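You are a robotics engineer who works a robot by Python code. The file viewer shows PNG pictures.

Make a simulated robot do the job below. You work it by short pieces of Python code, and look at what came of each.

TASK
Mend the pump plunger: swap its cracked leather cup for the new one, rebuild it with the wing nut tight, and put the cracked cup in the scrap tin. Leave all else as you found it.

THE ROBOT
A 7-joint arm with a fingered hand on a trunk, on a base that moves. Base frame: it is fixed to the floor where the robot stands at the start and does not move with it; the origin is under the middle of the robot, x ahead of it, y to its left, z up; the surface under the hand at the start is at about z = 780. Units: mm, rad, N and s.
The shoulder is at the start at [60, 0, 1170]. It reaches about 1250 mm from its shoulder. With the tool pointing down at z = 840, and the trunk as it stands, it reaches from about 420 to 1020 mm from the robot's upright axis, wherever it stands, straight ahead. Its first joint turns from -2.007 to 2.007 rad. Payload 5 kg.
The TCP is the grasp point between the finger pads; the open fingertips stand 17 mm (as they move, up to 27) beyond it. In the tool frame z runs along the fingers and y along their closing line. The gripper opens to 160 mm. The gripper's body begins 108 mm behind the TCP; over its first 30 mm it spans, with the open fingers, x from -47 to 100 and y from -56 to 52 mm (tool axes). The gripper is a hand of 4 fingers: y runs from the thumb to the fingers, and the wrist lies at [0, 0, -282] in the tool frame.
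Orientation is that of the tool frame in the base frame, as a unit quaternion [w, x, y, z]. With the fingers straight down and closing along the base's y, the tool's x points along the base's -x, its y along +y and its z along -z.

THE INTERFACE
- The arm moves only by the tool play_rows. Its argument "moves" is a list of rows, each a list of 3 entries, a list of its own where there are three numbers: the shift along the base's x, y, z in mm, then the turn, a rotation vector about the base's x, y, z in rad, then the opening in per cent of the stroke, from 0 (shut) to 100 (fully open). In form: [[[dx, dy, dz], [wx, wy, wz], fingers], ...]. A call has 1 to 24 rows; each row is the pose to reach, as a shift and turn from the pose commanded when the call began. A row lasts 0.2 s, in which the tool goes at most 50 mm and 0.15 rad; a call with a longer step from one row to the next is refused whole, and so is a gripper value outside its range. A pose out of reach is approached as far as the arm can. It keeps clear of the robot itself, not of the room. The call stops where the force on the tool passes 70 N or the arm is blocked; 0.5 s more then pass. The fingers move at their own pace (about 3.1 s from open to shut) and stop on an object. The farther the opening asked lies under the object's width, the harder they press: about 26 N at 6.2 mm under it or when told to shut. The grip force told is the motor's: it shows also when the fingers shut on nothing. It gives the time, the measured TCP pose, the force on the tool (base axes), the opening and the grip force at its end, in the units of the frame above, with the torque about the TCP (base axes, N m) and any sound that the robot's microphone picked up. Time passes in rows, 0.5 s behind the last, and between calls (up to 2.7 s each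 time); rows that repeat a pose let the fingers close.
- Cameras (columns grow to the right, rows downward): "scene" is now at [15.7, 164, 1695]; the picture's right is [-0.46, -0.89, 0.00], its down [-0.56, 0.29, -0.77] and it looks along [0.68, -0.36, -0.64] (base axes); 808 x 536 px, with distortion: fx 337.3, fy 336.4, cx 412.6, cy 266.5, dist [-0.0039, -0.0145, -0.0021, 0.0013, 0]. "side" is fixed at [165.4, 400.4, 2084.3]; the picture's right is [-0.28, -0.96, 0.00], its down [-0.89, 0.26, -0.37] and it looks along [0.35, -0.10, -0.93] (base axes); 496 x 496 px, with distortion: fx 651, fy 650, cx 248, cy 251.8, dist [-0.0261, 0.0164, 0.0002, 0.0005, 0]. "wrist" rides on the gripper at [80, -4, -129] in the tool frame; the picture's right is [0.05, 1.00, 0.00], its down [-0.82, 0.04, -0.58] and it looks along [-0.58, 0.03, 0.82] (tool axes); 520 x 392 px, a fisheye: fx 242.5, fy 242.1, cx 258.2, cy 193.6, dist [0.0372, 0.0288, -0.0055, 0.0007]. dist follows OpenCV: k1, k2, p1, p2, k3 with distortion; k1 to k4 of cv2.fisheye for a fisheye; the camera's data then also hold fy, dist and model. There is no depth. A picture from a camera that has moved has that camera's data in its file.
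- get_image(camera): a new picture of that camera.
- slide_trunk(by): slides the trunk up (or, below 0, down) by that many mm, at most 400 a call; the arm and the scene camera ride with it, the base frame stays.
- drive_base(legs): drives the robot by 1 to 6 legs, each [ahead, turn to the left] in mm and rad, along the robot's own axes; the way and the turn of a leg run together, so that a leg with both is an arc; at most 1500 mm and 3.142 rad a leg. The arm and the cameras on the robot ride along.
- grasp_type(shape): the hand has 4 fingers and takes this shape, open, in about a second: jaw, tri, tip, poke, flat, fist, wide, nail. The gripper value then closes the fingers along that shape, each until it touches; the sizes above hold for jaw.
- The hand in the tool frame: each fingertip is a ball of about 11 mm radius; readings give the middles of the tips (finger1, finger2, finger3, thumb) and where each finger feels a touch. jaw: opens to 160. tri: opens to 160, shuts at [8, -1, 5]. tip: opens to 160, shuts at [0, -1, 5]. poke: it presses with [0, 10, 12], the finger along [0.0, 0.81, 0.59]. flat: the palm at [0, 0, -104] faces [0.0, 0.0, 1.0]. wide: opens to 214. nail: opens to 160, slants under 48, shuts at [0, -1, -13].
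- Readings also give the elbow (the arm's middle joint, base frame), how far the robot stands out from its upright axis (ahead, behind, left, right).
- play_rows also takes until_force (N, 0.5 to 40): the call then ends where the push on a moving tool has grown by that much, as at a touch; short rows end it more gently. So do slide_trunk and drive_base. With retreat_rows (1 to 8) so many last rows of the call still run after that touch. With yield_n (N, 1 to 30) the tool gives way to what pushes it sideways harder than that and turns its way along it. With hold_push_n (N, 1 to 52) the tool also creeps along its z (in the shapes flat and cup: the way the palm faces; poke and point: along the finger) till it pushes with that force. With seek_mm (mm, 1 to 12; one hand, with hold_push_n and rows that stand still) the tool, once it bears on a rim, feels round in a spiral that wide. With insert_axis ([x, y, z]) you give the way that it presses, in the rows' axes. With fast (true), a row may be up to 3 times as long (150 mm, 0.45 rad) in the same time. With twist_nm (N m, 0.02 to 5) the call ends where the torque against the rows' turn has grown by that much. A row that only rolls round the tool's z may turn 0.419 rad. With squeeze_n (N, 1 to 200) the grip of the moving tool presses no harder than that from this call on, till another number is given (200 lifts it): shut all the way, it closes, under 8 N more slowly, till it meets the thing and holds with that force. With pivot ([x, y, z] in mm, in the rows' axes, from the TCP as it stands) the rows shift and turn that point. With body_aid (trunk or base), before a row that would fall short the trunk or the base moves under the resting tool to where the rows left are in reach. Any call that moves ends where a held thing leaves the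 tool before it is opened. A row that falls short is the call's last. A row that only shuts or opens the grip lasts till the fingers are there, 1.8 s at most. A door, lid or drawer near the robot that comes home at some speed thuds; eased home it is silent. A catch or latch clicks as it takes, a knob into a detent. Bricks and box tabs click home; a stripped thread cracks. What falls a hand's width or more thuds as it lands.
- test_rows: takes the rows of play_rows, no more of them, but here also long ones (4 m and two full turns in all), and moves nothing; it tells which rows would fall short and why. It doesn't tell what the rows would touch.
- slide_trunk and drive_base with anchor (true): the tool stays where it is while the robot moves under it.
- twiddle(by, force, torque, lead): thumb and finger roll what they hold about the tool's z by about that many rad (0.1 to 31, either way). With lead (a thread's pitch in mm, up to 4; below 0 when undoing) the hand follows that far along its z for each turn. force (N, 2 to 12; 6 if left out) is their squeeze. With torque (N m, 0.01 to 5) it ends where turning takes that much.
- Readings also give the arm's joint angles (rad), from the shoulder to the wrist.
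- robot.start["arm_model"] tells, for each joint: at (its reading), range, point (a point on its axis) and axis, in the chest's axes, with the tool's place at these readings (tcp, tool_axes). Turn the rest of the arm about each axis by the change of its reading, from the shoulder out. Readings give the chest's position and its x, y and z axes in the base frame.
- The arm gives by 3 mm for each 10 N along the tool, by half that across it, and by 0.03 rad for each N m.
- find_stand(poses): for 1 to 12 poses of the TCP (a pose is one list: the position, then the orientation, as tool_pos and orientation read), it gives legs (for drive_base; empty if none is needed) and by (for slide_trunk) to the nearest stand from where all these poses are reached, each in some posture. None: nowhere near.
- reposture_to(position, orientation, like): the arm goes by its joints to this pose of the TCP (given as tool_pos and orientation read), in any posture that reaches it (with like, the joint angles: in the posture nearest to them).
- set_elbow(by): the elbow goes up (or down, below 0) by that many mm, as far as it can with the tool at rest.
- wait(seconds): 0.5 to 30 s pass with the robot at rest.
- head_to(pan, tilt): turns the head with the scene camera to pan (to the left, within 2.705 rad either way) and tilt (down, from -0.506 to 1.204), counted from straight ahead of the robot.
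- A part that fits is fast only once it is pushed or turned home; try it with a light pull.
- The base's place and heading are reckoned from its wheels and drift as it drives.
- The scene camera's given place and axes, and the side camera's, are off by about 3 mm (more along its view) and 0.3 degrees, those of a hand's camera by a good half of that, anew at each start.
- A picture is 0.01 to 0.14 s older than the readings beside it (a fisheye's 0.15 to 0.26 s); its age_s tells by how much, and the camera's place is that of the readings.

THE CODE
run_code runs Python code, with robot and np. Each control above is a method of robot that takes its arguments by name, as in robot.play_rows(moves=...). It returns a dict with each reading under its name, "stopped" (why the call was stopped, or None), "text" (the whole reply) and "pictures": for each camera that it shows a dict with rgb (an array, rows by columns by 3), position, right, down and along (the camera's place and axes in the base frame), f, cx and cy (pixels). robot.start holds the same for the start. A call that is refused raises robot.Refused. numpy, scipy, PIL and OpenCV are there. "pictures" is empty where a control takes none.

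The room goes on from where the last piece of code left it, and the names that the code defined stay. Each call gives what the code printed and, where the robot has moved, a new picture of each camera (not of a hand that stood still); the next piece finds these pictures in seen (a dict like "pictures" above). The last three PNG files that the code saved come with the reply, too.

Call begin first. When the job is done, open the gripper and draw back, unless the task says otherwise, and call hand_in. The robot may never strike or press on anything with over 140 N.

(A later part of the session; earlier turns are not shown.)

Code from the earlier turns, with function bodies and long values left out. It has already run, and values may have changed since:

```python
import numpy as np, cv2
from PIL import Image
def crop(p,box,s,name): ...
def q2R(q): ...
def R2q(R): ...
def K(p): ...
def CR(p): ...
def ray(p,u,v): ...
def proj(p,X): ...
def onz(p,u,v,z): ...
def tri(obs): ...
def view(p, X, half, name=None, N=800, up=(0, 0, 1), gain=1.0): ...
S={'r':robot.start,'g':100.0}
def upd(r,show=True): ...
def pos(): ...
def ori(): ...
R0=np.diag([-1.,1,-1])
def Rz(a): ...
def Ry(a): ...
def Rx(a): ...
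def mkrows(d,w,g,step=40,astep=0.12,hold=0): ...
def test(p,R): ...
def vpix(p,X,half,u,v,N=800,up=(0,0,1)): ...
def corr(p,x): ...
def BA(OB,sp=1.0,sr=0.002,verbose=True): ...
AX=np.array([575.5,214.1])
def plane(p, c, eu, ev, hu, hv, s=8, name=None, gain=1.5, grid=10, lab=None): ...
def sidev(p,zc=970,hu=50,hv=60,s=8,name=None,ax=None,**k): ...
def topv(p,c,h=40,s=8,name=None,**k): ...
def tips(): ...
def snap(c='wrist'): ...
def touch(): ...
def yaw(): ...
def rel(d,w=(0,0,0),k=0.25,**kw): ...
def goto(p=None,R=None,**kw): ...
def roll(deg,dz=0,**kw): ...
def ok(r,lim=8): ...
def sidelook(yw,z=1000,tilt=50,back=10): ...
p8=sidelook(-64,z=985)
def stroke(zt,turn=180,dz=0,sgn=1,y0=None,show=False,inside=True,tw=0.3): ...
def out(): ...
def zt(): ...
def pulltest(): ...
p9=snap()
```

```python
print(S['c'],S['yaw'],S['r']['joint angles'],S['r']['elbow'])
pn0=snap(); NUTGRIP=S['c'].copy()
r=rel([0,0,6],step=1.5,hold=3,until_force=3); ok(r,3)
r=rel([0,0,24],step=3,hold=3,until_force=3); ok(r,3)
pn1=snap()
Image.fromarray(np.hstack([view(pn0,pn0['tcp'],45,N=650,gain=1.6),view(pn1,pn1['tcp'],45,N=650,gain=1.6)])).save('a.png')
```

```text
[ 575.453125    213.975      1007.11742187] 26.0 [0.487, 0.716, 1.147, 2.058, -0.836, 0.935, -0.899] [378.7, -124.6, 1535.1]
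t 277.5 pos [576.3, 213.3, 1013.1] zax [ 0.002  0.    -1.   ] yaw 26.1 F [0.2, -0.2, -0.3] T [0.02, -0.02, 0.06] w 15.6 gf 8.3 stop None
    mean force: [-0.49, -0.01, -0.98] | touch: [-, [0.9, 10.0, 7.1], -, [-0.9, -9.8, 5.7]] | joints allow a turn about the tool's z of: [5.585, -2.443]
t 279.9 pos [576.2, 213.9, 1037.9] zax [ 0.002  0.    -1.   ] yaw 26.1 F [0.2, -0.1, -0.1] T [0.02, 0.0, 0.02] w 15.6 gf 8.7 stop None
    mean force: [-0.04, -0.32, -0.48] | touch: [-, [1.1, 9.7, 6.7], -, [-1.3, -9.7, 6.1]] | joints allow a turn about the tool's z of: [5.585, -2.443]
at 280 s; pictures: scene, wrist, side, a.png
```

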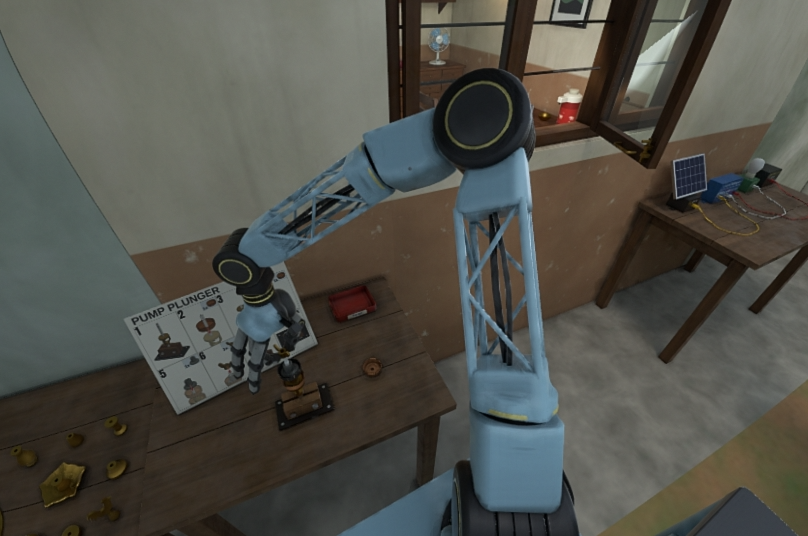

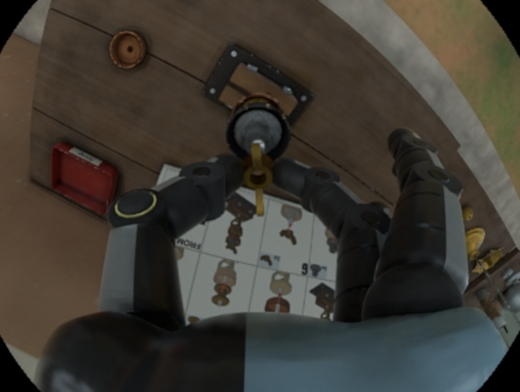

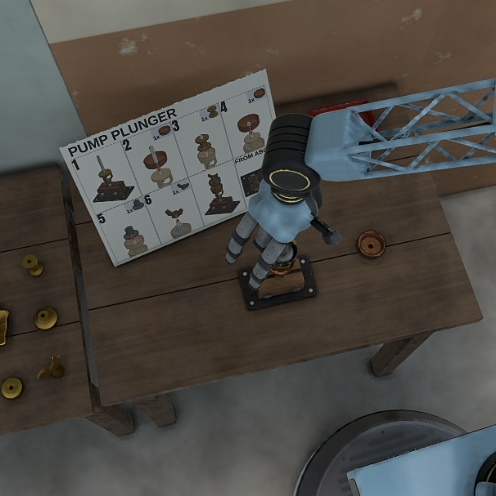

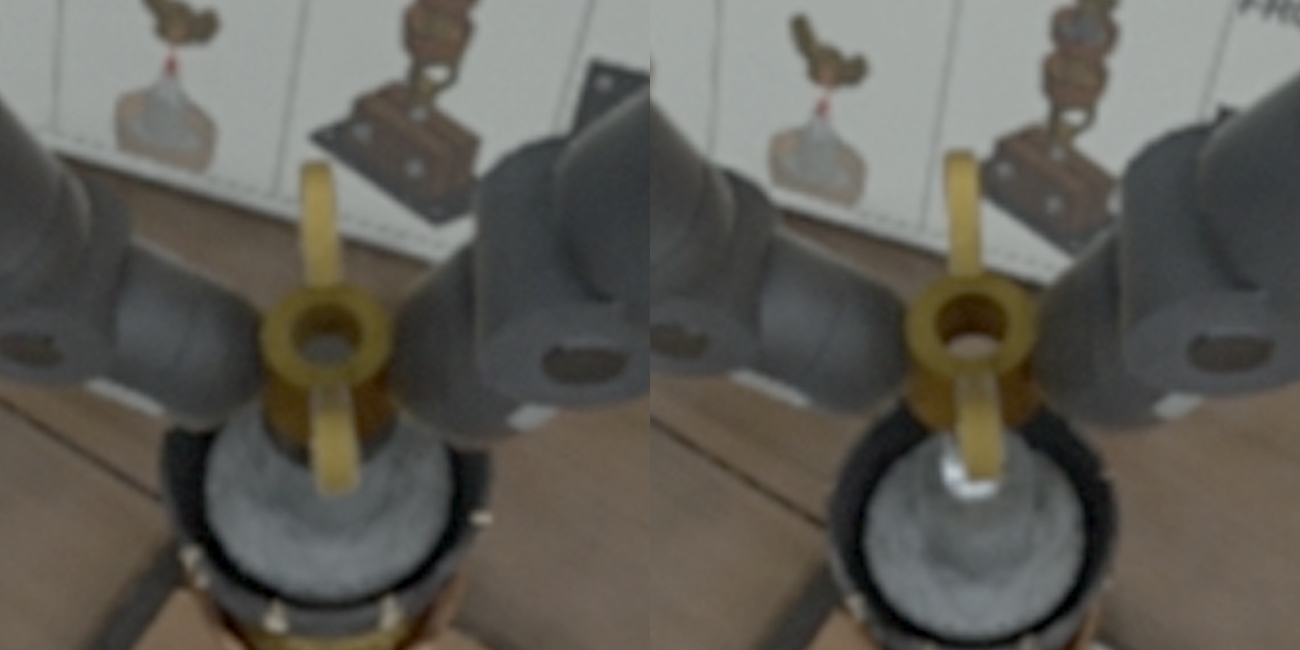

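```python
NUTP=np.array([495.,470.])
ok(goto([*AX,1060],step=10,hold=1,show=False))
ok(goto([*NUTP,1060],R0,step=20,astep=0.08,hold=1)); S['yaw']=0
ok(goto([*NUTP,825],R0,step=20,hold=2))
pn2=snap()
r=rel([0,0,-36],step=1.6,hold=0,until_force=2.5)
r=upd(robot.wait(seconds=1))
pn3=snap()
Image.fromarray(np.hstack([view(pn2,pn2['tcp'],45,N=650,gain=1.6),view(pn3,pn3['tcp'],45,N=650,gain=1.6)])).save('a.png')
print(S['r']['joint angles'],S['r']['elbow'])
```

```text
t 284.3 pos [495.0, 470.2, 1056.8] zax [-0.     0.004 -1.   ] yaw 0.2 F [-0.6, 0.1, -0.1] T [0.06, -0.01, -0.02] w 15.6 gf 7.9 stop None
    touch: [-, [0.9, 10.5, 6.5], -, [-0.9, -9.2, 6.1]] | joints allow a turn about the tool's z of: [4.538, -3.142]
t 287.2 pos [494.9, 469.1, 825.4] zax [-0.002  0.    -1.   ] yaw -0.1 F [0.3, 0.2, -0.7] T [0.0, 0.02, -0.05] w 15.6 gf 7.7 stop None
    mean force: [0.5, 0.43, -0.95] | touch: [-, [1.3, 10.5, 7.3], -, [-1.6, -10.6, 6.2]] | joints allow a turn about the tool's z of: [4.712, -3.142]
t 291.4 pos [495.9, 469.6, 799.8] zax [-0.002  0.    -1.   ] yaw -0.1 F [0.8, -0.2, -0.9] T [0.02, -0.05, 0.03] w 15.7 gf 8.6 stop stopped in row 19: the force on the tool changed by as much as was asked; the commanded pose now lies on the row's line, as far along as the tool got
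    touch: [-, [1.1, 9.7, 6.9], -, [-1.2, -9.1, 5.9]] | joints allow a turn about the tool's z of: [4.712, -3.142] | stopped in row 19: the force on the tool changed by as much as was asked; the commanded pose now lies on the row's line, as far along as the tool got
t 292.4 pos [495.8, 469.5, 799.8] zax [-0.002  0.    -1.   ] yaw -0.1 F [-0.8, 0.3, -0.6] T [0.0, -0.02, -0.02] w 15.7 gf 8.0 stop None
    mean force: [-0.11, 0.07, -0.56] | touch: [-, [1.2, 9.9, 7.0], -, [-0.9, -10.0, 6.0]]
[-0.288, 0.993, 0.71, 1.852, -1.002, 0.703, 0.033] [468.2, 152.5, 1413.4]
at 292 s; pictures: scene, wrist, side, a.png
```

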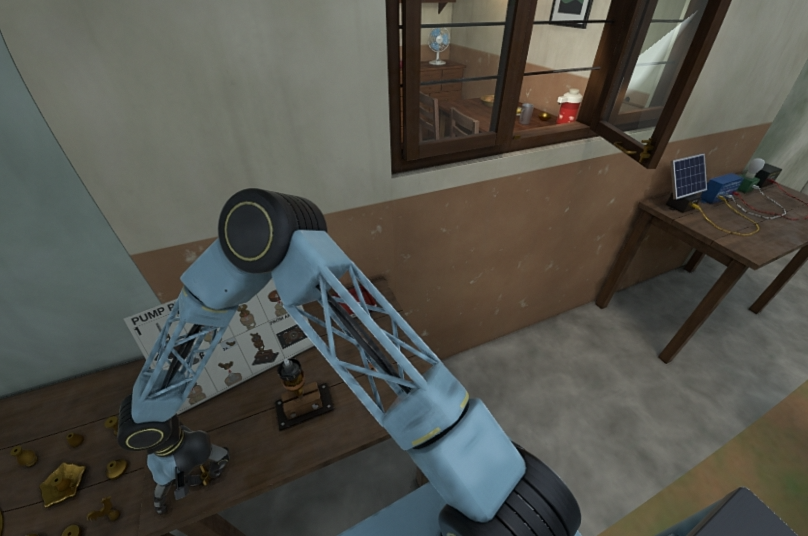

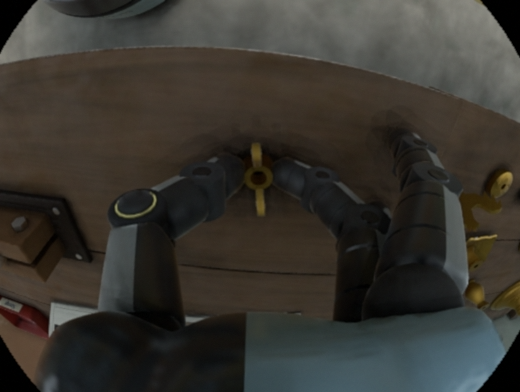

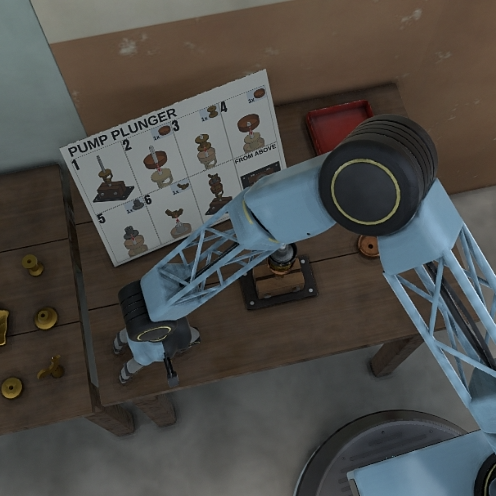

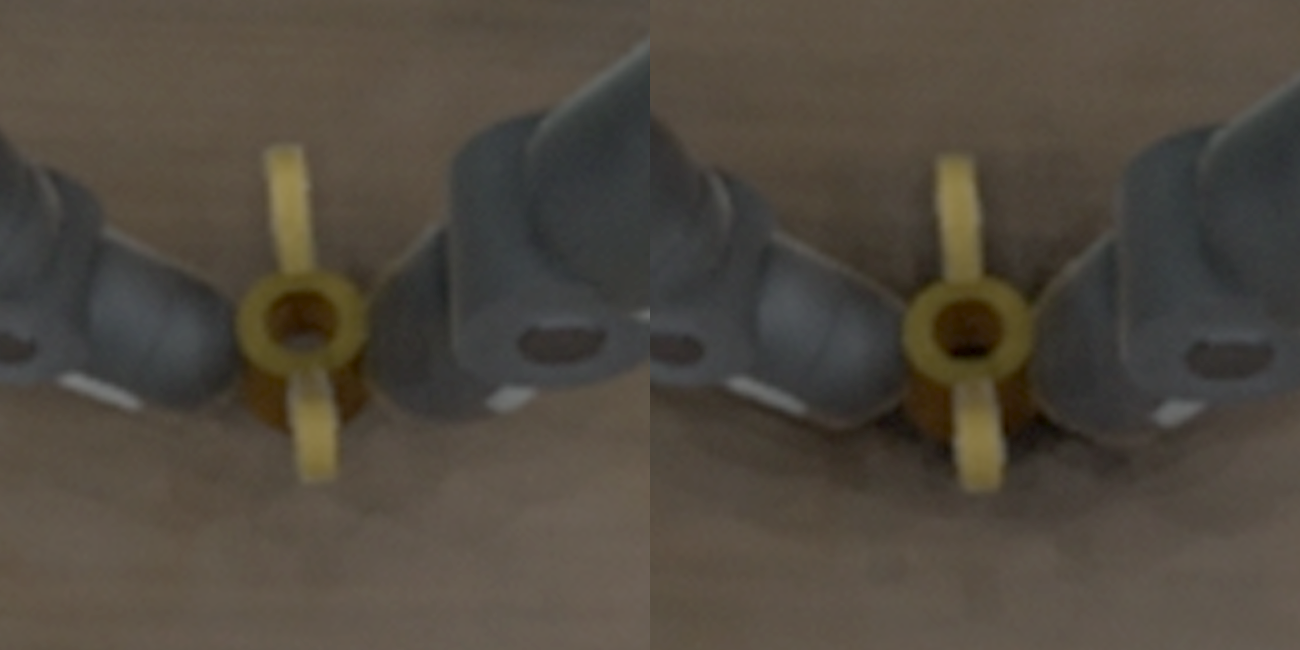

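```python
def creep(fz=1.5,step=1.0,n=10,d=(0,0,-1),show=True):
    for i in range(n):
        r=rel(np.array(d,float)*step,hold=4,show=False); f=r.get('mean force') or r['force']
        if show: print(S['c'].round(1),r['tool_pos'],f,r['ft_torque'],r.get('touch'))
        if f[2]>fz or r['stopped']: return True
    return False
creep(1.5,1.0,8)
pn3=snap(); view(pn3,pn3['tcp'],45,'a.png',N=650,gain=1.6)
```

```text
[495.9 469.6 798.8] [495.3, 469.7, 800.4] [0.15, 0.05, -0.36] [0.03, 0.0, 0.03] [None, [1.2, 9.9, 7.6], None, [-0.8, -10.4, 6.3]]
[495.9 469.6 797.8] [495.1, 469.7, 798.3] [0.34, -0.07, -0.32] [-0.03, 0.0, -0.01] [None, [1.2, 10.2, 7.0], None, [-0.4, -10.5, 6.6]]
[495.9 469.6 796.8] [494.7, 469.8, 798.1] [0.81, 0.15, 3.1] [-0.04, -0.04, 0.02] [None, [0.4, 11.2, 8.0], None, [-1.3, -12.4, 8.9]]
at 296 s; pictures: scene, wrist, side, a.png
```

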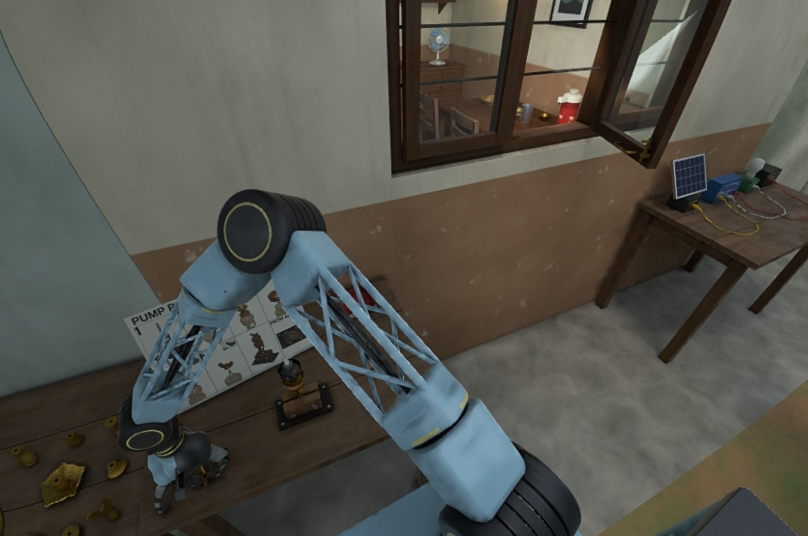

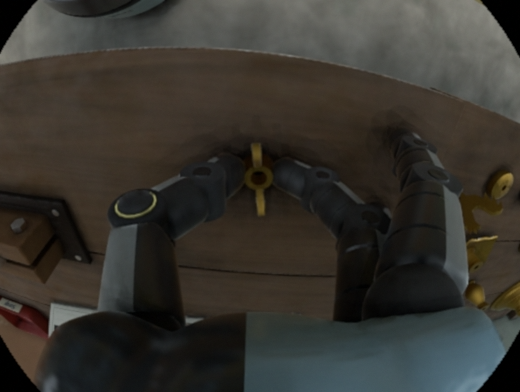

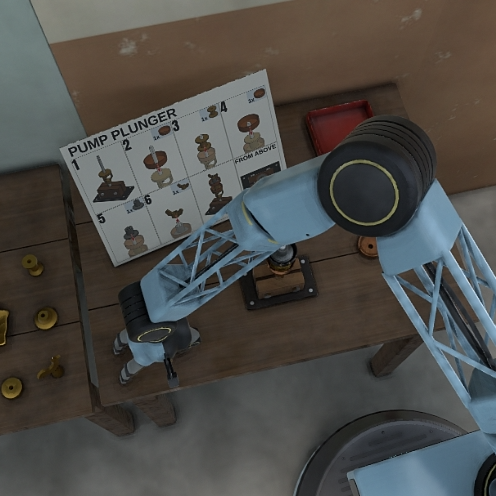

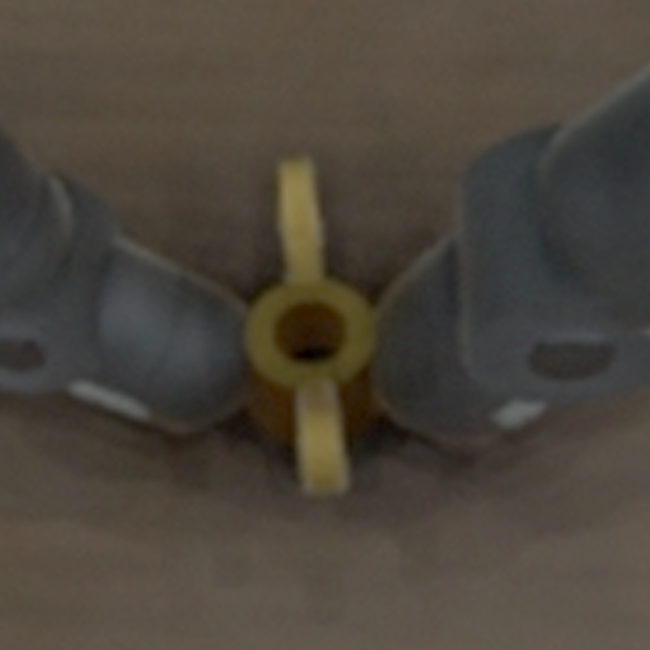

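```python
rel([0,0,0],g=24,hold=2)
pn4=snap(); NUTC=S['c'].copy()
ok(rel([0,0,45],step=8,hold=2)); pn5=snap()
Image.fromarray(np.hstack([view(pn4,[*NUTP,793],45,N=650,gain=1.6),topv(pn5,[*NUTP,794.5],32.5,10)])).save('a.png')
ok(goto([*NUTP,1060],R0,step=35,hold=0,show=False))
ok(goto([*AX,1060],R0,step=35,hold=2))
p10=sidelook(-30,z=985)
sidev(p10,980,40,40,11,'b.png')
```

```text
t 298.2 pos [493.8, 471.9, 799.3] zax [-0.002  0.    -1.   ] yaw -0.0 F [1.0, 1.2, 4.5] T [-0.08, 0.0, 0.01] w 37.2 gf 0.0 stop None
    mean force: [-0.04, 0.08, 2.64] | touch: [-, -, -, [-0.8, -35.6, 18.3]] | joints allow a turn about the tool's z of: [4.712, -3.142]
t 300.3 pos [495.3, 470.6, 842.1] zax [-0.002  0.    -1.   ] yaw -0.0 F [-0.7, 0.6, -0.3] T [-0.03, -0.01, 0.0] w 38.7 gf 0.0 stop None
    mean force: [-0.29, 0.07, 0.29] | joints allow a turn about the tool's z of: [4.712, -3.142]
t 304.7 pos [574.5, 214.5, 1061.7] zax [-0.002  0.    -1.   ] yaw -0.0 F [0.6, -0.6, 0.3] T [-0.01, -0.01, -0.02] w 38.7 gf 0.0 stop None
    mean force: [0.14, -0.21, 0.27] | joints allow a turn about the tool's z of: [4.189, -2.793]
t 312.5 pos [566.5, 219.2, 984.4] zax [ 0.664 -0.386 -0.641] yaw -30.2 F [0.6, 0.1, 0.4] T [-0.02, 0.0, 0.01] w 118.9 gf 0.0 stop None
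    mean force: [0.13, 0.24, -0.32] | joints allow a turn about the tool's z of: [1.745, -4.014]
t 316.3 pos [575.7, 214.6, 1060.7] zax [-0.003  0.003 -1.   ] yaw -29.8 F [0.0, -0.5, -0.5] T [0.04, 0.0, -0.03] w 118.9 gf 0.1 stop None
    joints allow a turn about the tool's z of: [3.665, -3.316]
at 316 s; pictures: scene, wrist, side, a.png, b.png
```

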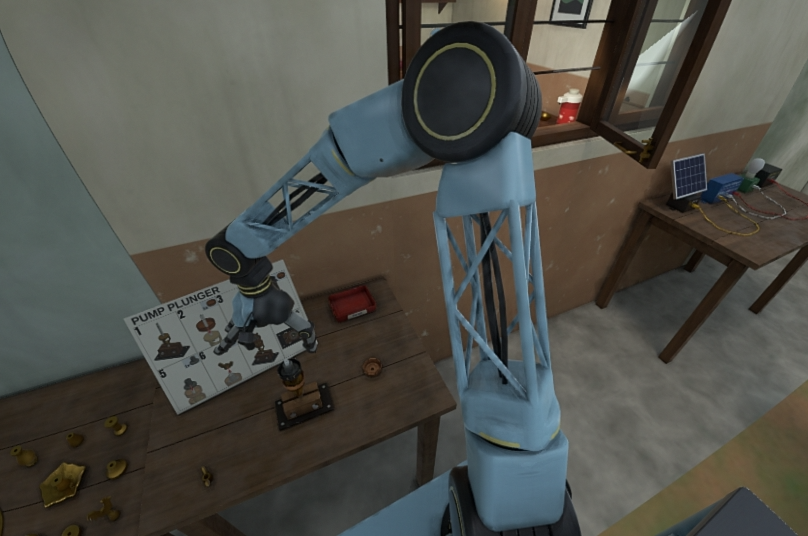

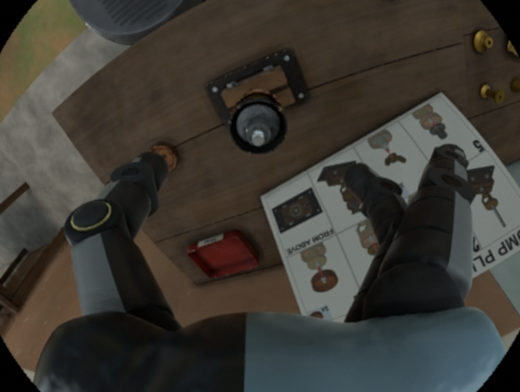

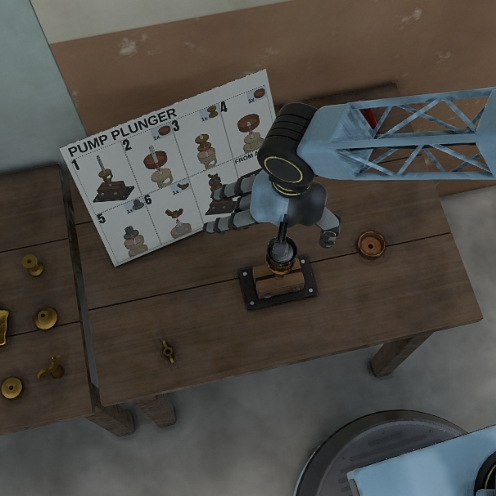

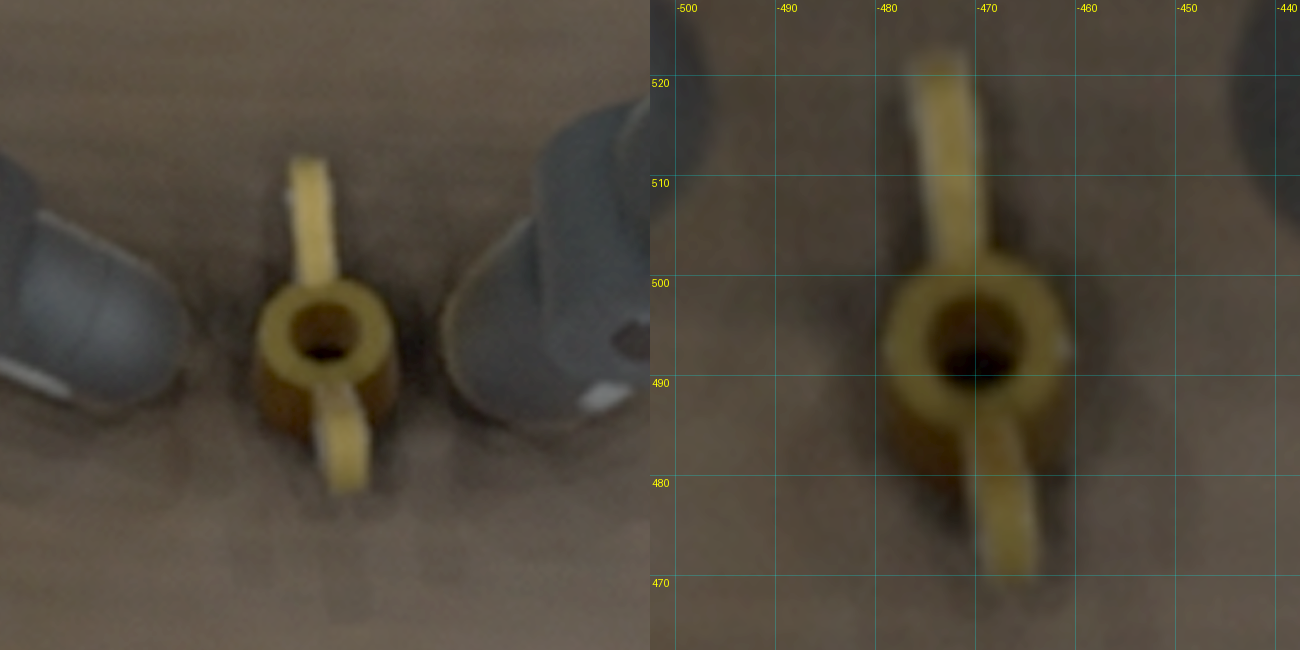

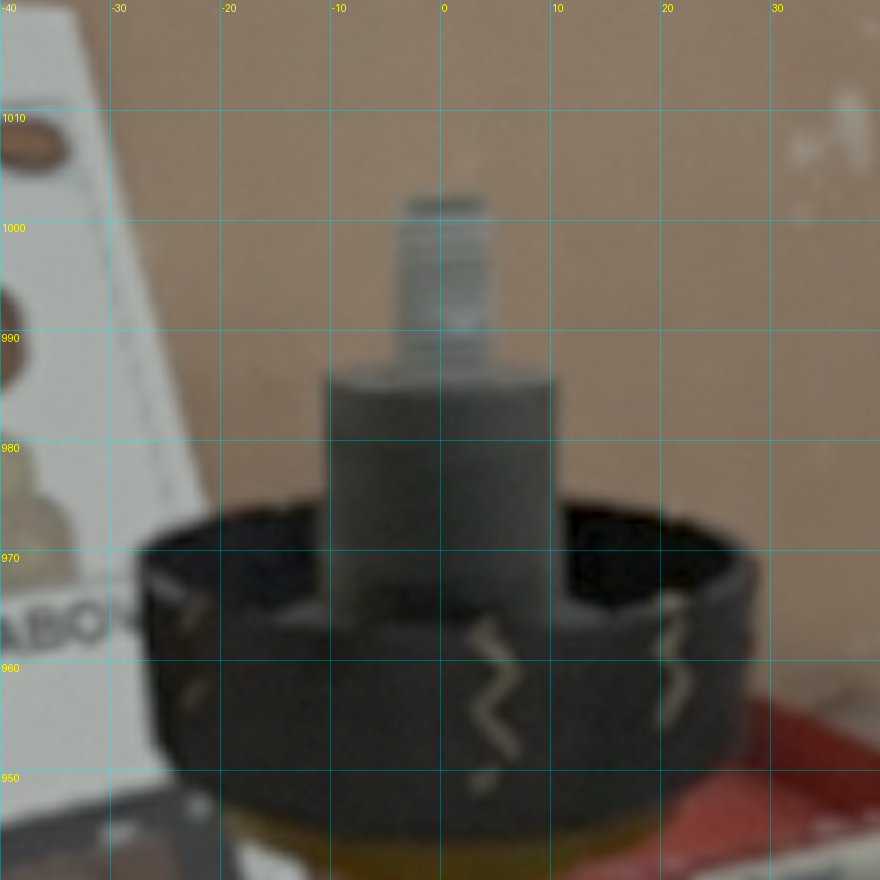

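```python
NUTP=np.array([493.7,470.0]); NUTYAW=8.
rel([0,0,0],g=19,hold=1,show=False)
ok(goto([*AX,1030],R0,step=15,hold=2)); S['yaw']=0
pf0=snap()
ok(goto([*AX,992],R0,step=6,hold=2,until_force=4))
creep(1.2,1.5,4)
pf1=snap()
Image.fromarray(np.hstack([view(pf0,[*AX,985],45,N=650,gain=1.6),view(pf1,[*AX,985],45,N=650,gain=1.6)])).save('a.png')
```

```text
t 320.7 pos [576.1, 214.0, 1030.8] zax [-0.002 -0.002 -1.   ] yaw 0.0 F [0.6, 0.1, -0.3] T [0.02, 0.0, 0.01] w 29.8 gf 0.1 stop None
    mean force: [0.12, -0.08, 0.17] | joints allow a turn about the tool's z of: [5.236, -2.793]
t 322.8 pos [576.8, 214.8, 992.8] zax [-0.002 -0.004 -1.   ] yaw 0.0 F [1.2, 0.3, 0.5] T [0.01, -0.01, -0.03] w 29.8 gf 0.1 stop None
    mean force: [0.2, -0.17, 0.07] | joints allow a turn about the tool's z of: [5.236, -2.793]
[575.8 214.3 990.7] [576.0, 213.5, 990.9] [-0.04, -0.23, -0.13] [-0.03, 0.03, -0.02] None
[575.8 214.3 989.2] [575.2, 214.7, 988.2] [-0.06, 0.08, 0.16] [-0.03, -0.01, 0.07] None
[575.8 214.3 987.7] [575.5, 213.5, 987.4] [-0.27, -0.25, 0.52] [0.0, -0.01, -0.03] [None, [-6.3, 25.0, 18.8], None, None]
[575.8 214.3 986.2] [575.5, 213.5, 987.0] [-0.49, -0.77, 2.52] [0.08, 0.02, -0.04] [None, [-6.1, 24.7, 17.8], None, None]
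at 327 s; pictures: scene, wrist, side, a.png
```

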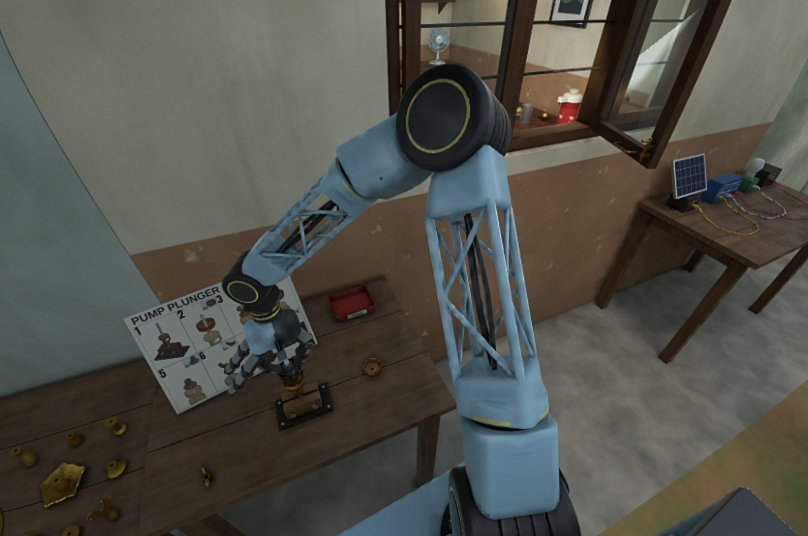

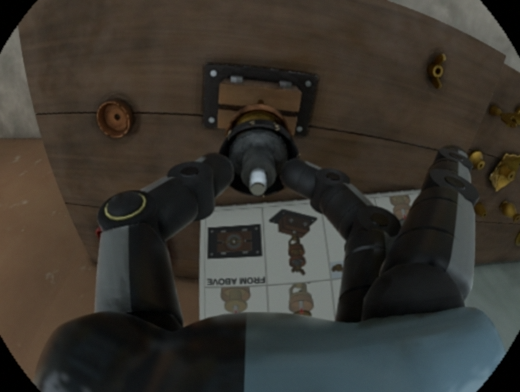

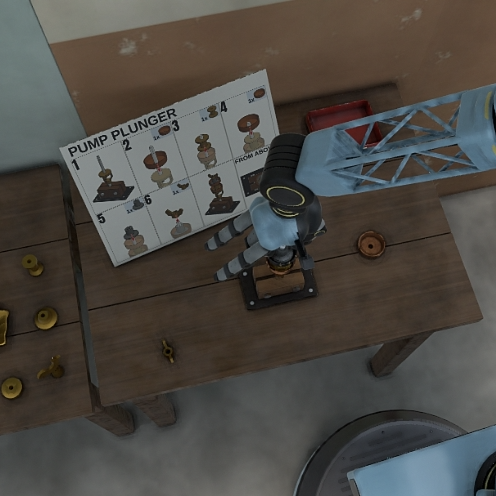

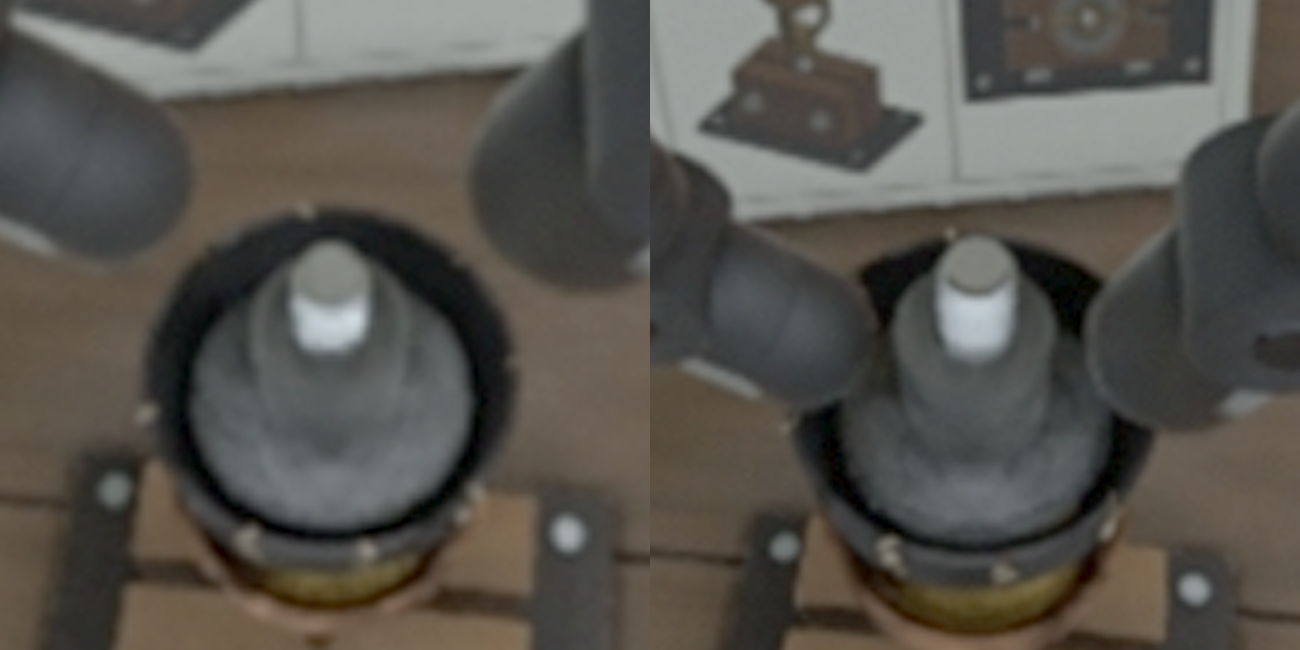

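```python
rel([-0.2,0,1.0],hold=1,show=False)
rel([0,0,0],g=0,hold=3,squeeze_n=9); FOLC=S['c'].copy()
pf2=snap()
def lift(h,step=2,chunk=10,lim=3.0):
    done=0
    while done<h-1e-6:
        d=min(chunk,h-done); r=rel([0,0,d],step=step,hold=3,until_force=4,show=False,k=0); done+=d
        f=r.get('mean force') or r['force']; print(S['c'].round(1),f,r['width'],r.get('touch'),r['stopped'])
        if r['stopped'] or np.linalg.norm(f)>lim: return False
    return True
lift(60)
pf3=snap()
Image.fromarray(np.hstack([view(pf2,pf2['tcp']-[0,0,10],45,N=650,gain=1.6),view(pf3,pf3['tcp']-[0,0,10],45,N=650,gain=1.6)])).save('a.png')
```

```text
t 333.6 pos [576.0, 213.3, 987.0] zax [-0.002 -0.008 -1.   ] yaw 0.0 F [0.1, -2.1, -0.2] T [-0.19, 0.0, 0.02] w 20.0 gf 9.1 stop None
    mean force: [0.05, -1.22, -0.21] | touch: [-, [0.1, 11.6, 6.0], -, [0.1, -26.6, 19.4]] | joints allow a turn about the tool's z of: [5.236, -2.793]
[575.6 214.3 997.2] [-0.01, -0.36, -1.17] 19.0 [None, [-0.7, 9.3, 6.3], None, [0.9, -13.6, 5.6]] None
[ 575.6  214.3 1007.2] [-0.13, 0.38, -0.93] 19.0 [None, [0.0, 11.1, 6.0], None, [1.0, -11.7, 3.5]] None
[ 575.6  214.3 1017.2] [0.07, -0.17, -1.05] 19.0 [None, [-0.3, 11.1, 6.1], None, [0.5, -10.8, 3.2]] None
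[ 575.6  214.3 1027.2] [0.17, 0.09, -1.17] 19.0 [None, [-0.1, 11.5, 5.8], None, [1.2, -11.2, 4.1]] None
[ 575.6  214.3 1037.2] [-0.12, 0.19, -0.76] 19.0 [None, [-0.5, 10.9, 6.2], None, [1.0, -10.8, 3.7]] None
[ 575.6  214.3 1047.2] [0.07, 0.15, -0.77] 19.0 [None, [-0.6, 11.0, 6.3], None, [1.3, -11.9, 4.2]] None
at 345 s; pictures: scene, wrist, side, a.png
```

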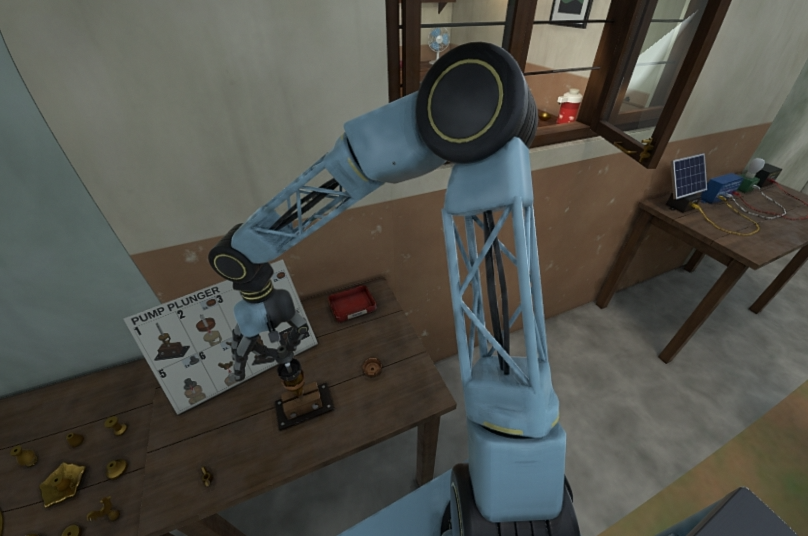

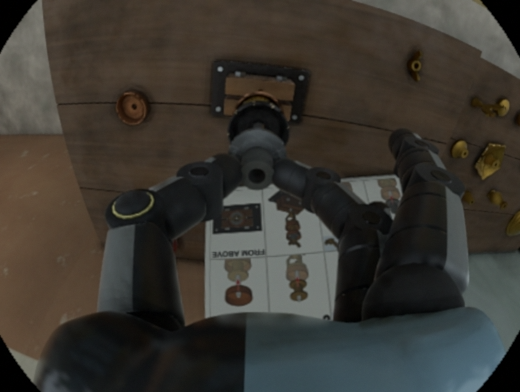

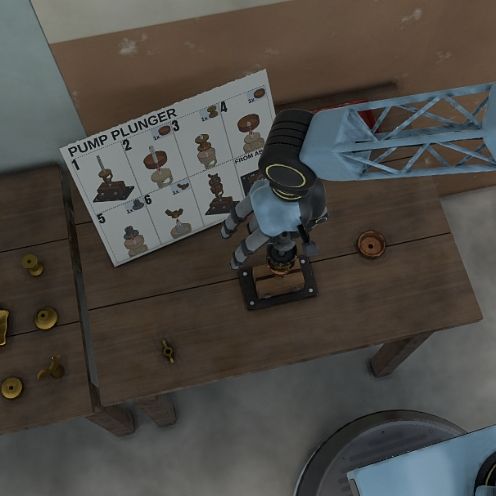

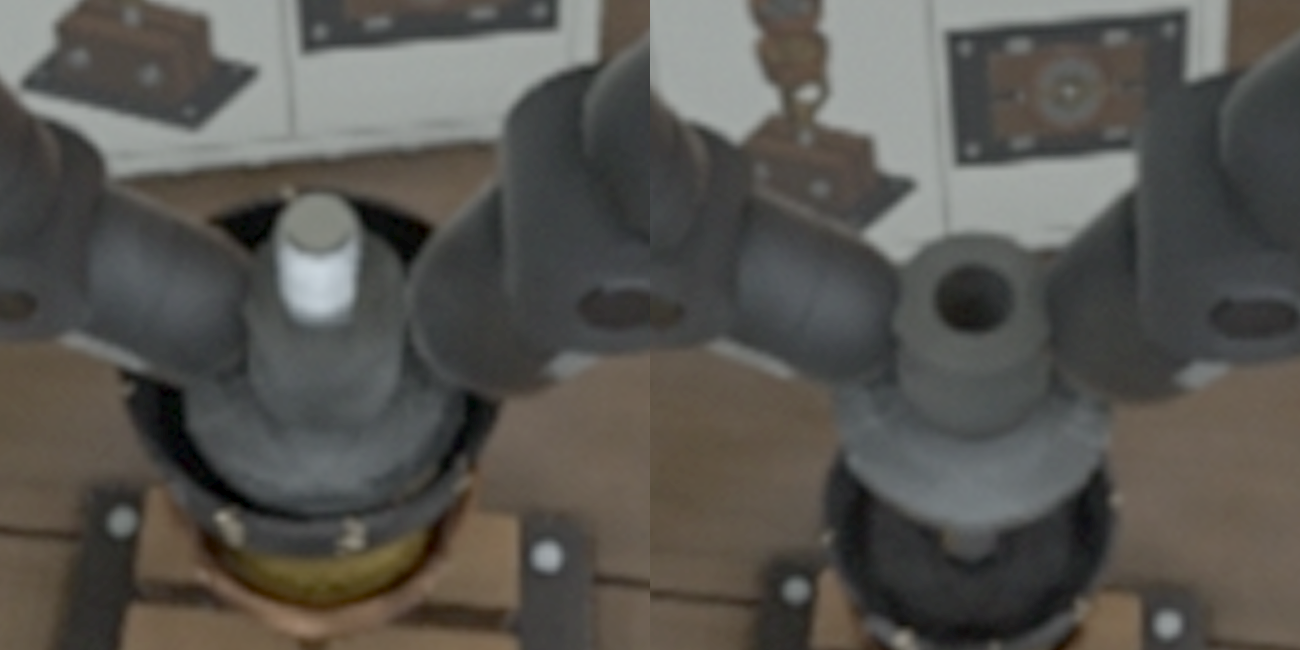

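```python
FOLP=np.array([578.,435.])
ok(rel([0,0,15],step=5,hold=0,show=False))
ok(goto([*FOLP,1062],R0,step=14,hold=1))
ok(goto([*FOLP,835],R0,step=14,hold=2)); print(S['r'].get('touch'))
pf4=snap()
r=rel([0,0,-12],step=2,hold=2,until_force=3)
creep(0.3,1.5,12)
pf5=snap()
Image.fromarray(np.hstack([view(pf4,pf4['tcp']-[0,0,10],45,N=650,gain=1.6),view(pf5,pf5['tcp']-[0,0,10],45,N=650,gain=1.6)])).save('a.png')
```

```text
t 349.4 pos [577.7, 435.0, 1062.6] zax [-0.     0.002 -1.   ] yaw 0.1 F [-0.5, -0.5, -0.8] T [0.02, -0.01, -0.02] w 18.3 gf 8.9 stop None
    touch: [-, [-0.6, 10.1, 5.6], -, [0.8, -11.7, 3.7]] | joints allow a turn about the tool's z of: [4.712, -2.967]
t 353.3 pos [577.2, 433.9, 833.6] zax [-0.     0.002 -1.   ] yaw 0.1 F [-0.5, 0.4, -0.7] T [-0.01, -0.03, 0.02] w 18.3 gf 9.6 stop None
    mean force: [0.09, -0.11, -1.26] | touch: [-, [0.0, 9.5, 6.5], -, [1.2, -11.7, 4.5]] | joints allow a turn about the tool's z of: [4.712, -2.967]
[None, [0.0, 9.5, 6.5], None, [1.2, -11.7, 4.5]]
t 355.1 pos [579.3, 434.9, 823.6] zax [-0.     0.004 -1.   ] yaw 0.1 F [0.0, 0.0, -0.7] T [0.02, -0.04, -0.02] w 18.4 gf 8.7 stop None
    mean force: [-0.15, -0.24, -1.08] | touch: [-, [0.1, 10.3, 5.6], -, [1.5, -12.1, 4.1]] | joints allow a turn about the tool's z of: [4.712, -2.967]
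[578.2 434.8 821.4] [579.0, 435.8, 821.3] [0.2, 0.06, -0.77] [-0.01, -0.03, -0.01] [None, [0.2, 10.3, 5.6], None, [0.9, -12.7, 4.0]]
[578.2 434.8 819.9] [578.3, 434.2, 819.9] [-0.13, -0.17, -1.07] [-0.01, 0.03, 0.0] [None, [-0.4, 9.8, 6.4], None, [0.4, -12.0, 3.9]]
[578.2 434.8 818.4] [577.6, 435.1, 819.4] [0.1, -0.04, -0.77] [-0.01, 0.01, -0.02] [None, [-0.4, 10.0, 5.1], None, [0.7, -11.7, 3.6]]
[578.2 434.8 816.9] [578.0, 434.7, 816.9] [-0.02, 0.03, -1.21] [0.0, 0.0, 0.03] [None, [0.2, 9.9, 6.2], None, [0.6, -12.7, 4.6]]
[578.2 434.8 815.4] [577.2, 435.1, 815.5] [-0.13, 0.24, -0.98] [0.01, -0.01, 0.01] [None, [0.2, 10.7, 6.1], None, [0.4, -12.1, 3.7]]
[578.2 434.8 813.9] [578.4, 433.6, 813.0] [-0.11, -0.02, -1.0] [-0.02, -0.01, 0.0] [None, [-0.2, 10.5, 6.0], None, [0.9, -11.8, 3.9]]
[578.2 434.8 812.4] [576.4, 435.3, 814.1] [0.03, -0.41, -1.2] [-0.01, -0.02, 0.01] [None, [-0.2, 10.7, 6.1], None, [0.9, -12.4, 4.1]]
[578.2 434.8 810.9] [577.4, 434.2, 812.6] [0.09, -0.12, -0.99] [0.0, 0.0, -0.01] [None, [-0.6, 10.7, 6.7], None, [1.1, -12.1, 3.4]]
[578.2 434.8 809.4] [576.4, 435.1, 810.1] [0.09, -0.15, 1.72] [-0.02, 0.0, 0.0] [None, [-1.2, 9.8, 6.0], None, [0.3, -11.1, 4.7]]
at 365 s; pictures: scene, wrist, side, a.png
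```

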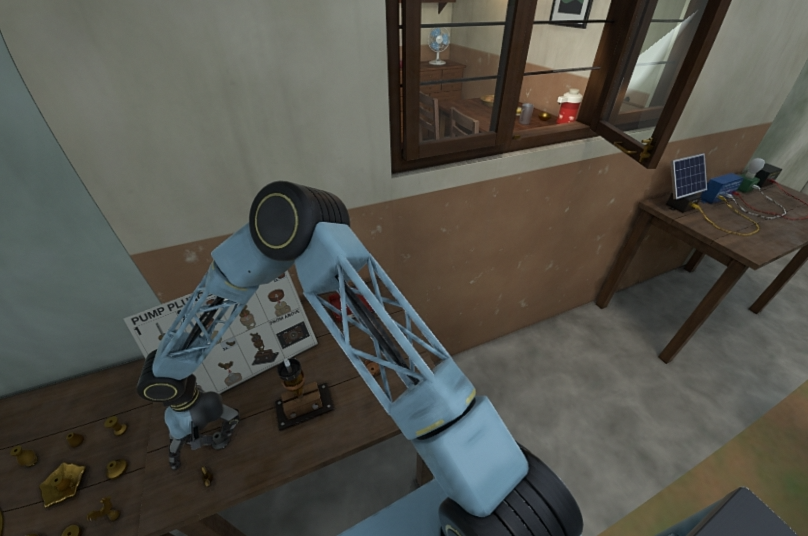

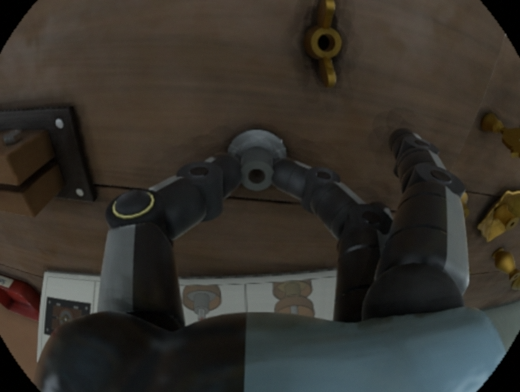

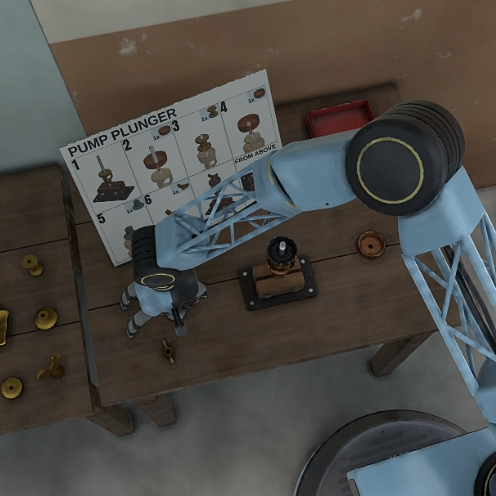

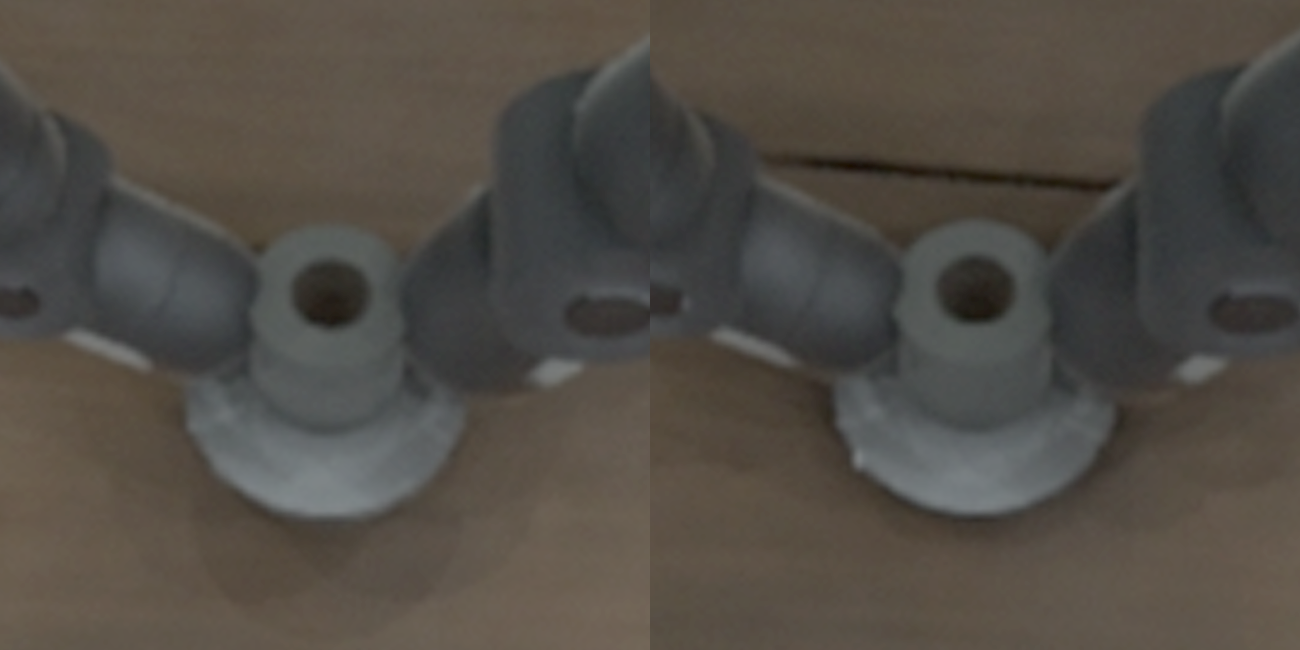

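```python
rel([0,0,0],g=24,hold=2); FOLG=S['c'].copy()
ok(rel([0,0,45],step=8,hold=2)); pf6=snap()
topv(pf6,[*FOLP,808.5],32.5,10,'b.png')
ok(goto([*FOLP,1060],R0,step=35,hold=0,g=46,show=False))
ok(goto([*AX,1060],R0,step=35,hold=2))
ok(goto([*AX,1010],R0,step=15,hold=2)); pk0=snap()
ok(goto([*AX,967],R0,step=5,hold=2,until_force=4)); pk1=snap()
Image.fromarray(np.hstack([view(pk0,[*AX,965],55,N=650,gain=1.8),view(pk1,[*AX,965],55,N=650,gain=1.8)])).save('a.png')
```

```text
t 367.1 pos [577.8, 435.8, 809.6] zax [-0.     0.004 -1.   ] yaw 0.1 F [-0.3, -0.4, -0.4] T [0.01, -0.01, 0.01] w 38.8 gf 0.1 stop None
    mean force: [0.05, -0.19, 0.7] | joints allow a turn about the tool's z of: [4.712, -2.967]
t 369.1 pos [577.9, 435.9, 854.5] zax [-0.     0.004 -1.   ] yaw 0.1 F [-0.9, 0.0, 0.2] T [0.01, -0.01, -0.02] w 38.8 gf 0.0 stop None
    mean force: [-0.22, 0.01, 0.15] | joints allow a turn about the tool's z of: [4.712, -2.967]
t 372.7 pos [575.8, 215.4, 1059.7] zax [ 0.002 -0.002 -1.   ] yaw -0.0 F [0.3, 0.7, 0.1] T [-0.04, 0.01, -0.01] w 72.4 gf 0.1 stop None
    mean force: [-0.07, -0.89, 0.06] | joints allow a turn about the tool's z of: [4.189, -2.793]
t 374.1 pos [575.3, 214.3, 1011.4] zax [ 0.002 -0.004 -1.   ] yaw -0.0 F [0.1, 0.3, 0.1] T [-0.02, -0.02, -0.02] w 72.4 gf 0.0 stop None
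    mean force: [0.11, -0.12, -0.2] | joints allow a turn about the tool's z of: [5.236, -2.793]
t 376.6 pos [574.3, 213.5, 967.5] zax [ 0.002 -0.002 -1.   ] yaw -0.0 F [0.1, -0.4, 0.1] T [-0.01, -0.01, 0.03] w 72.4 gf 0.0 stop None
    mean force: [0.23, 0.16, 0.06] | joints allow a turn about the tool's z of: [5.236, -2.793]
at 377 s; pictures: scene, wrist, side, b.png, a.png
```

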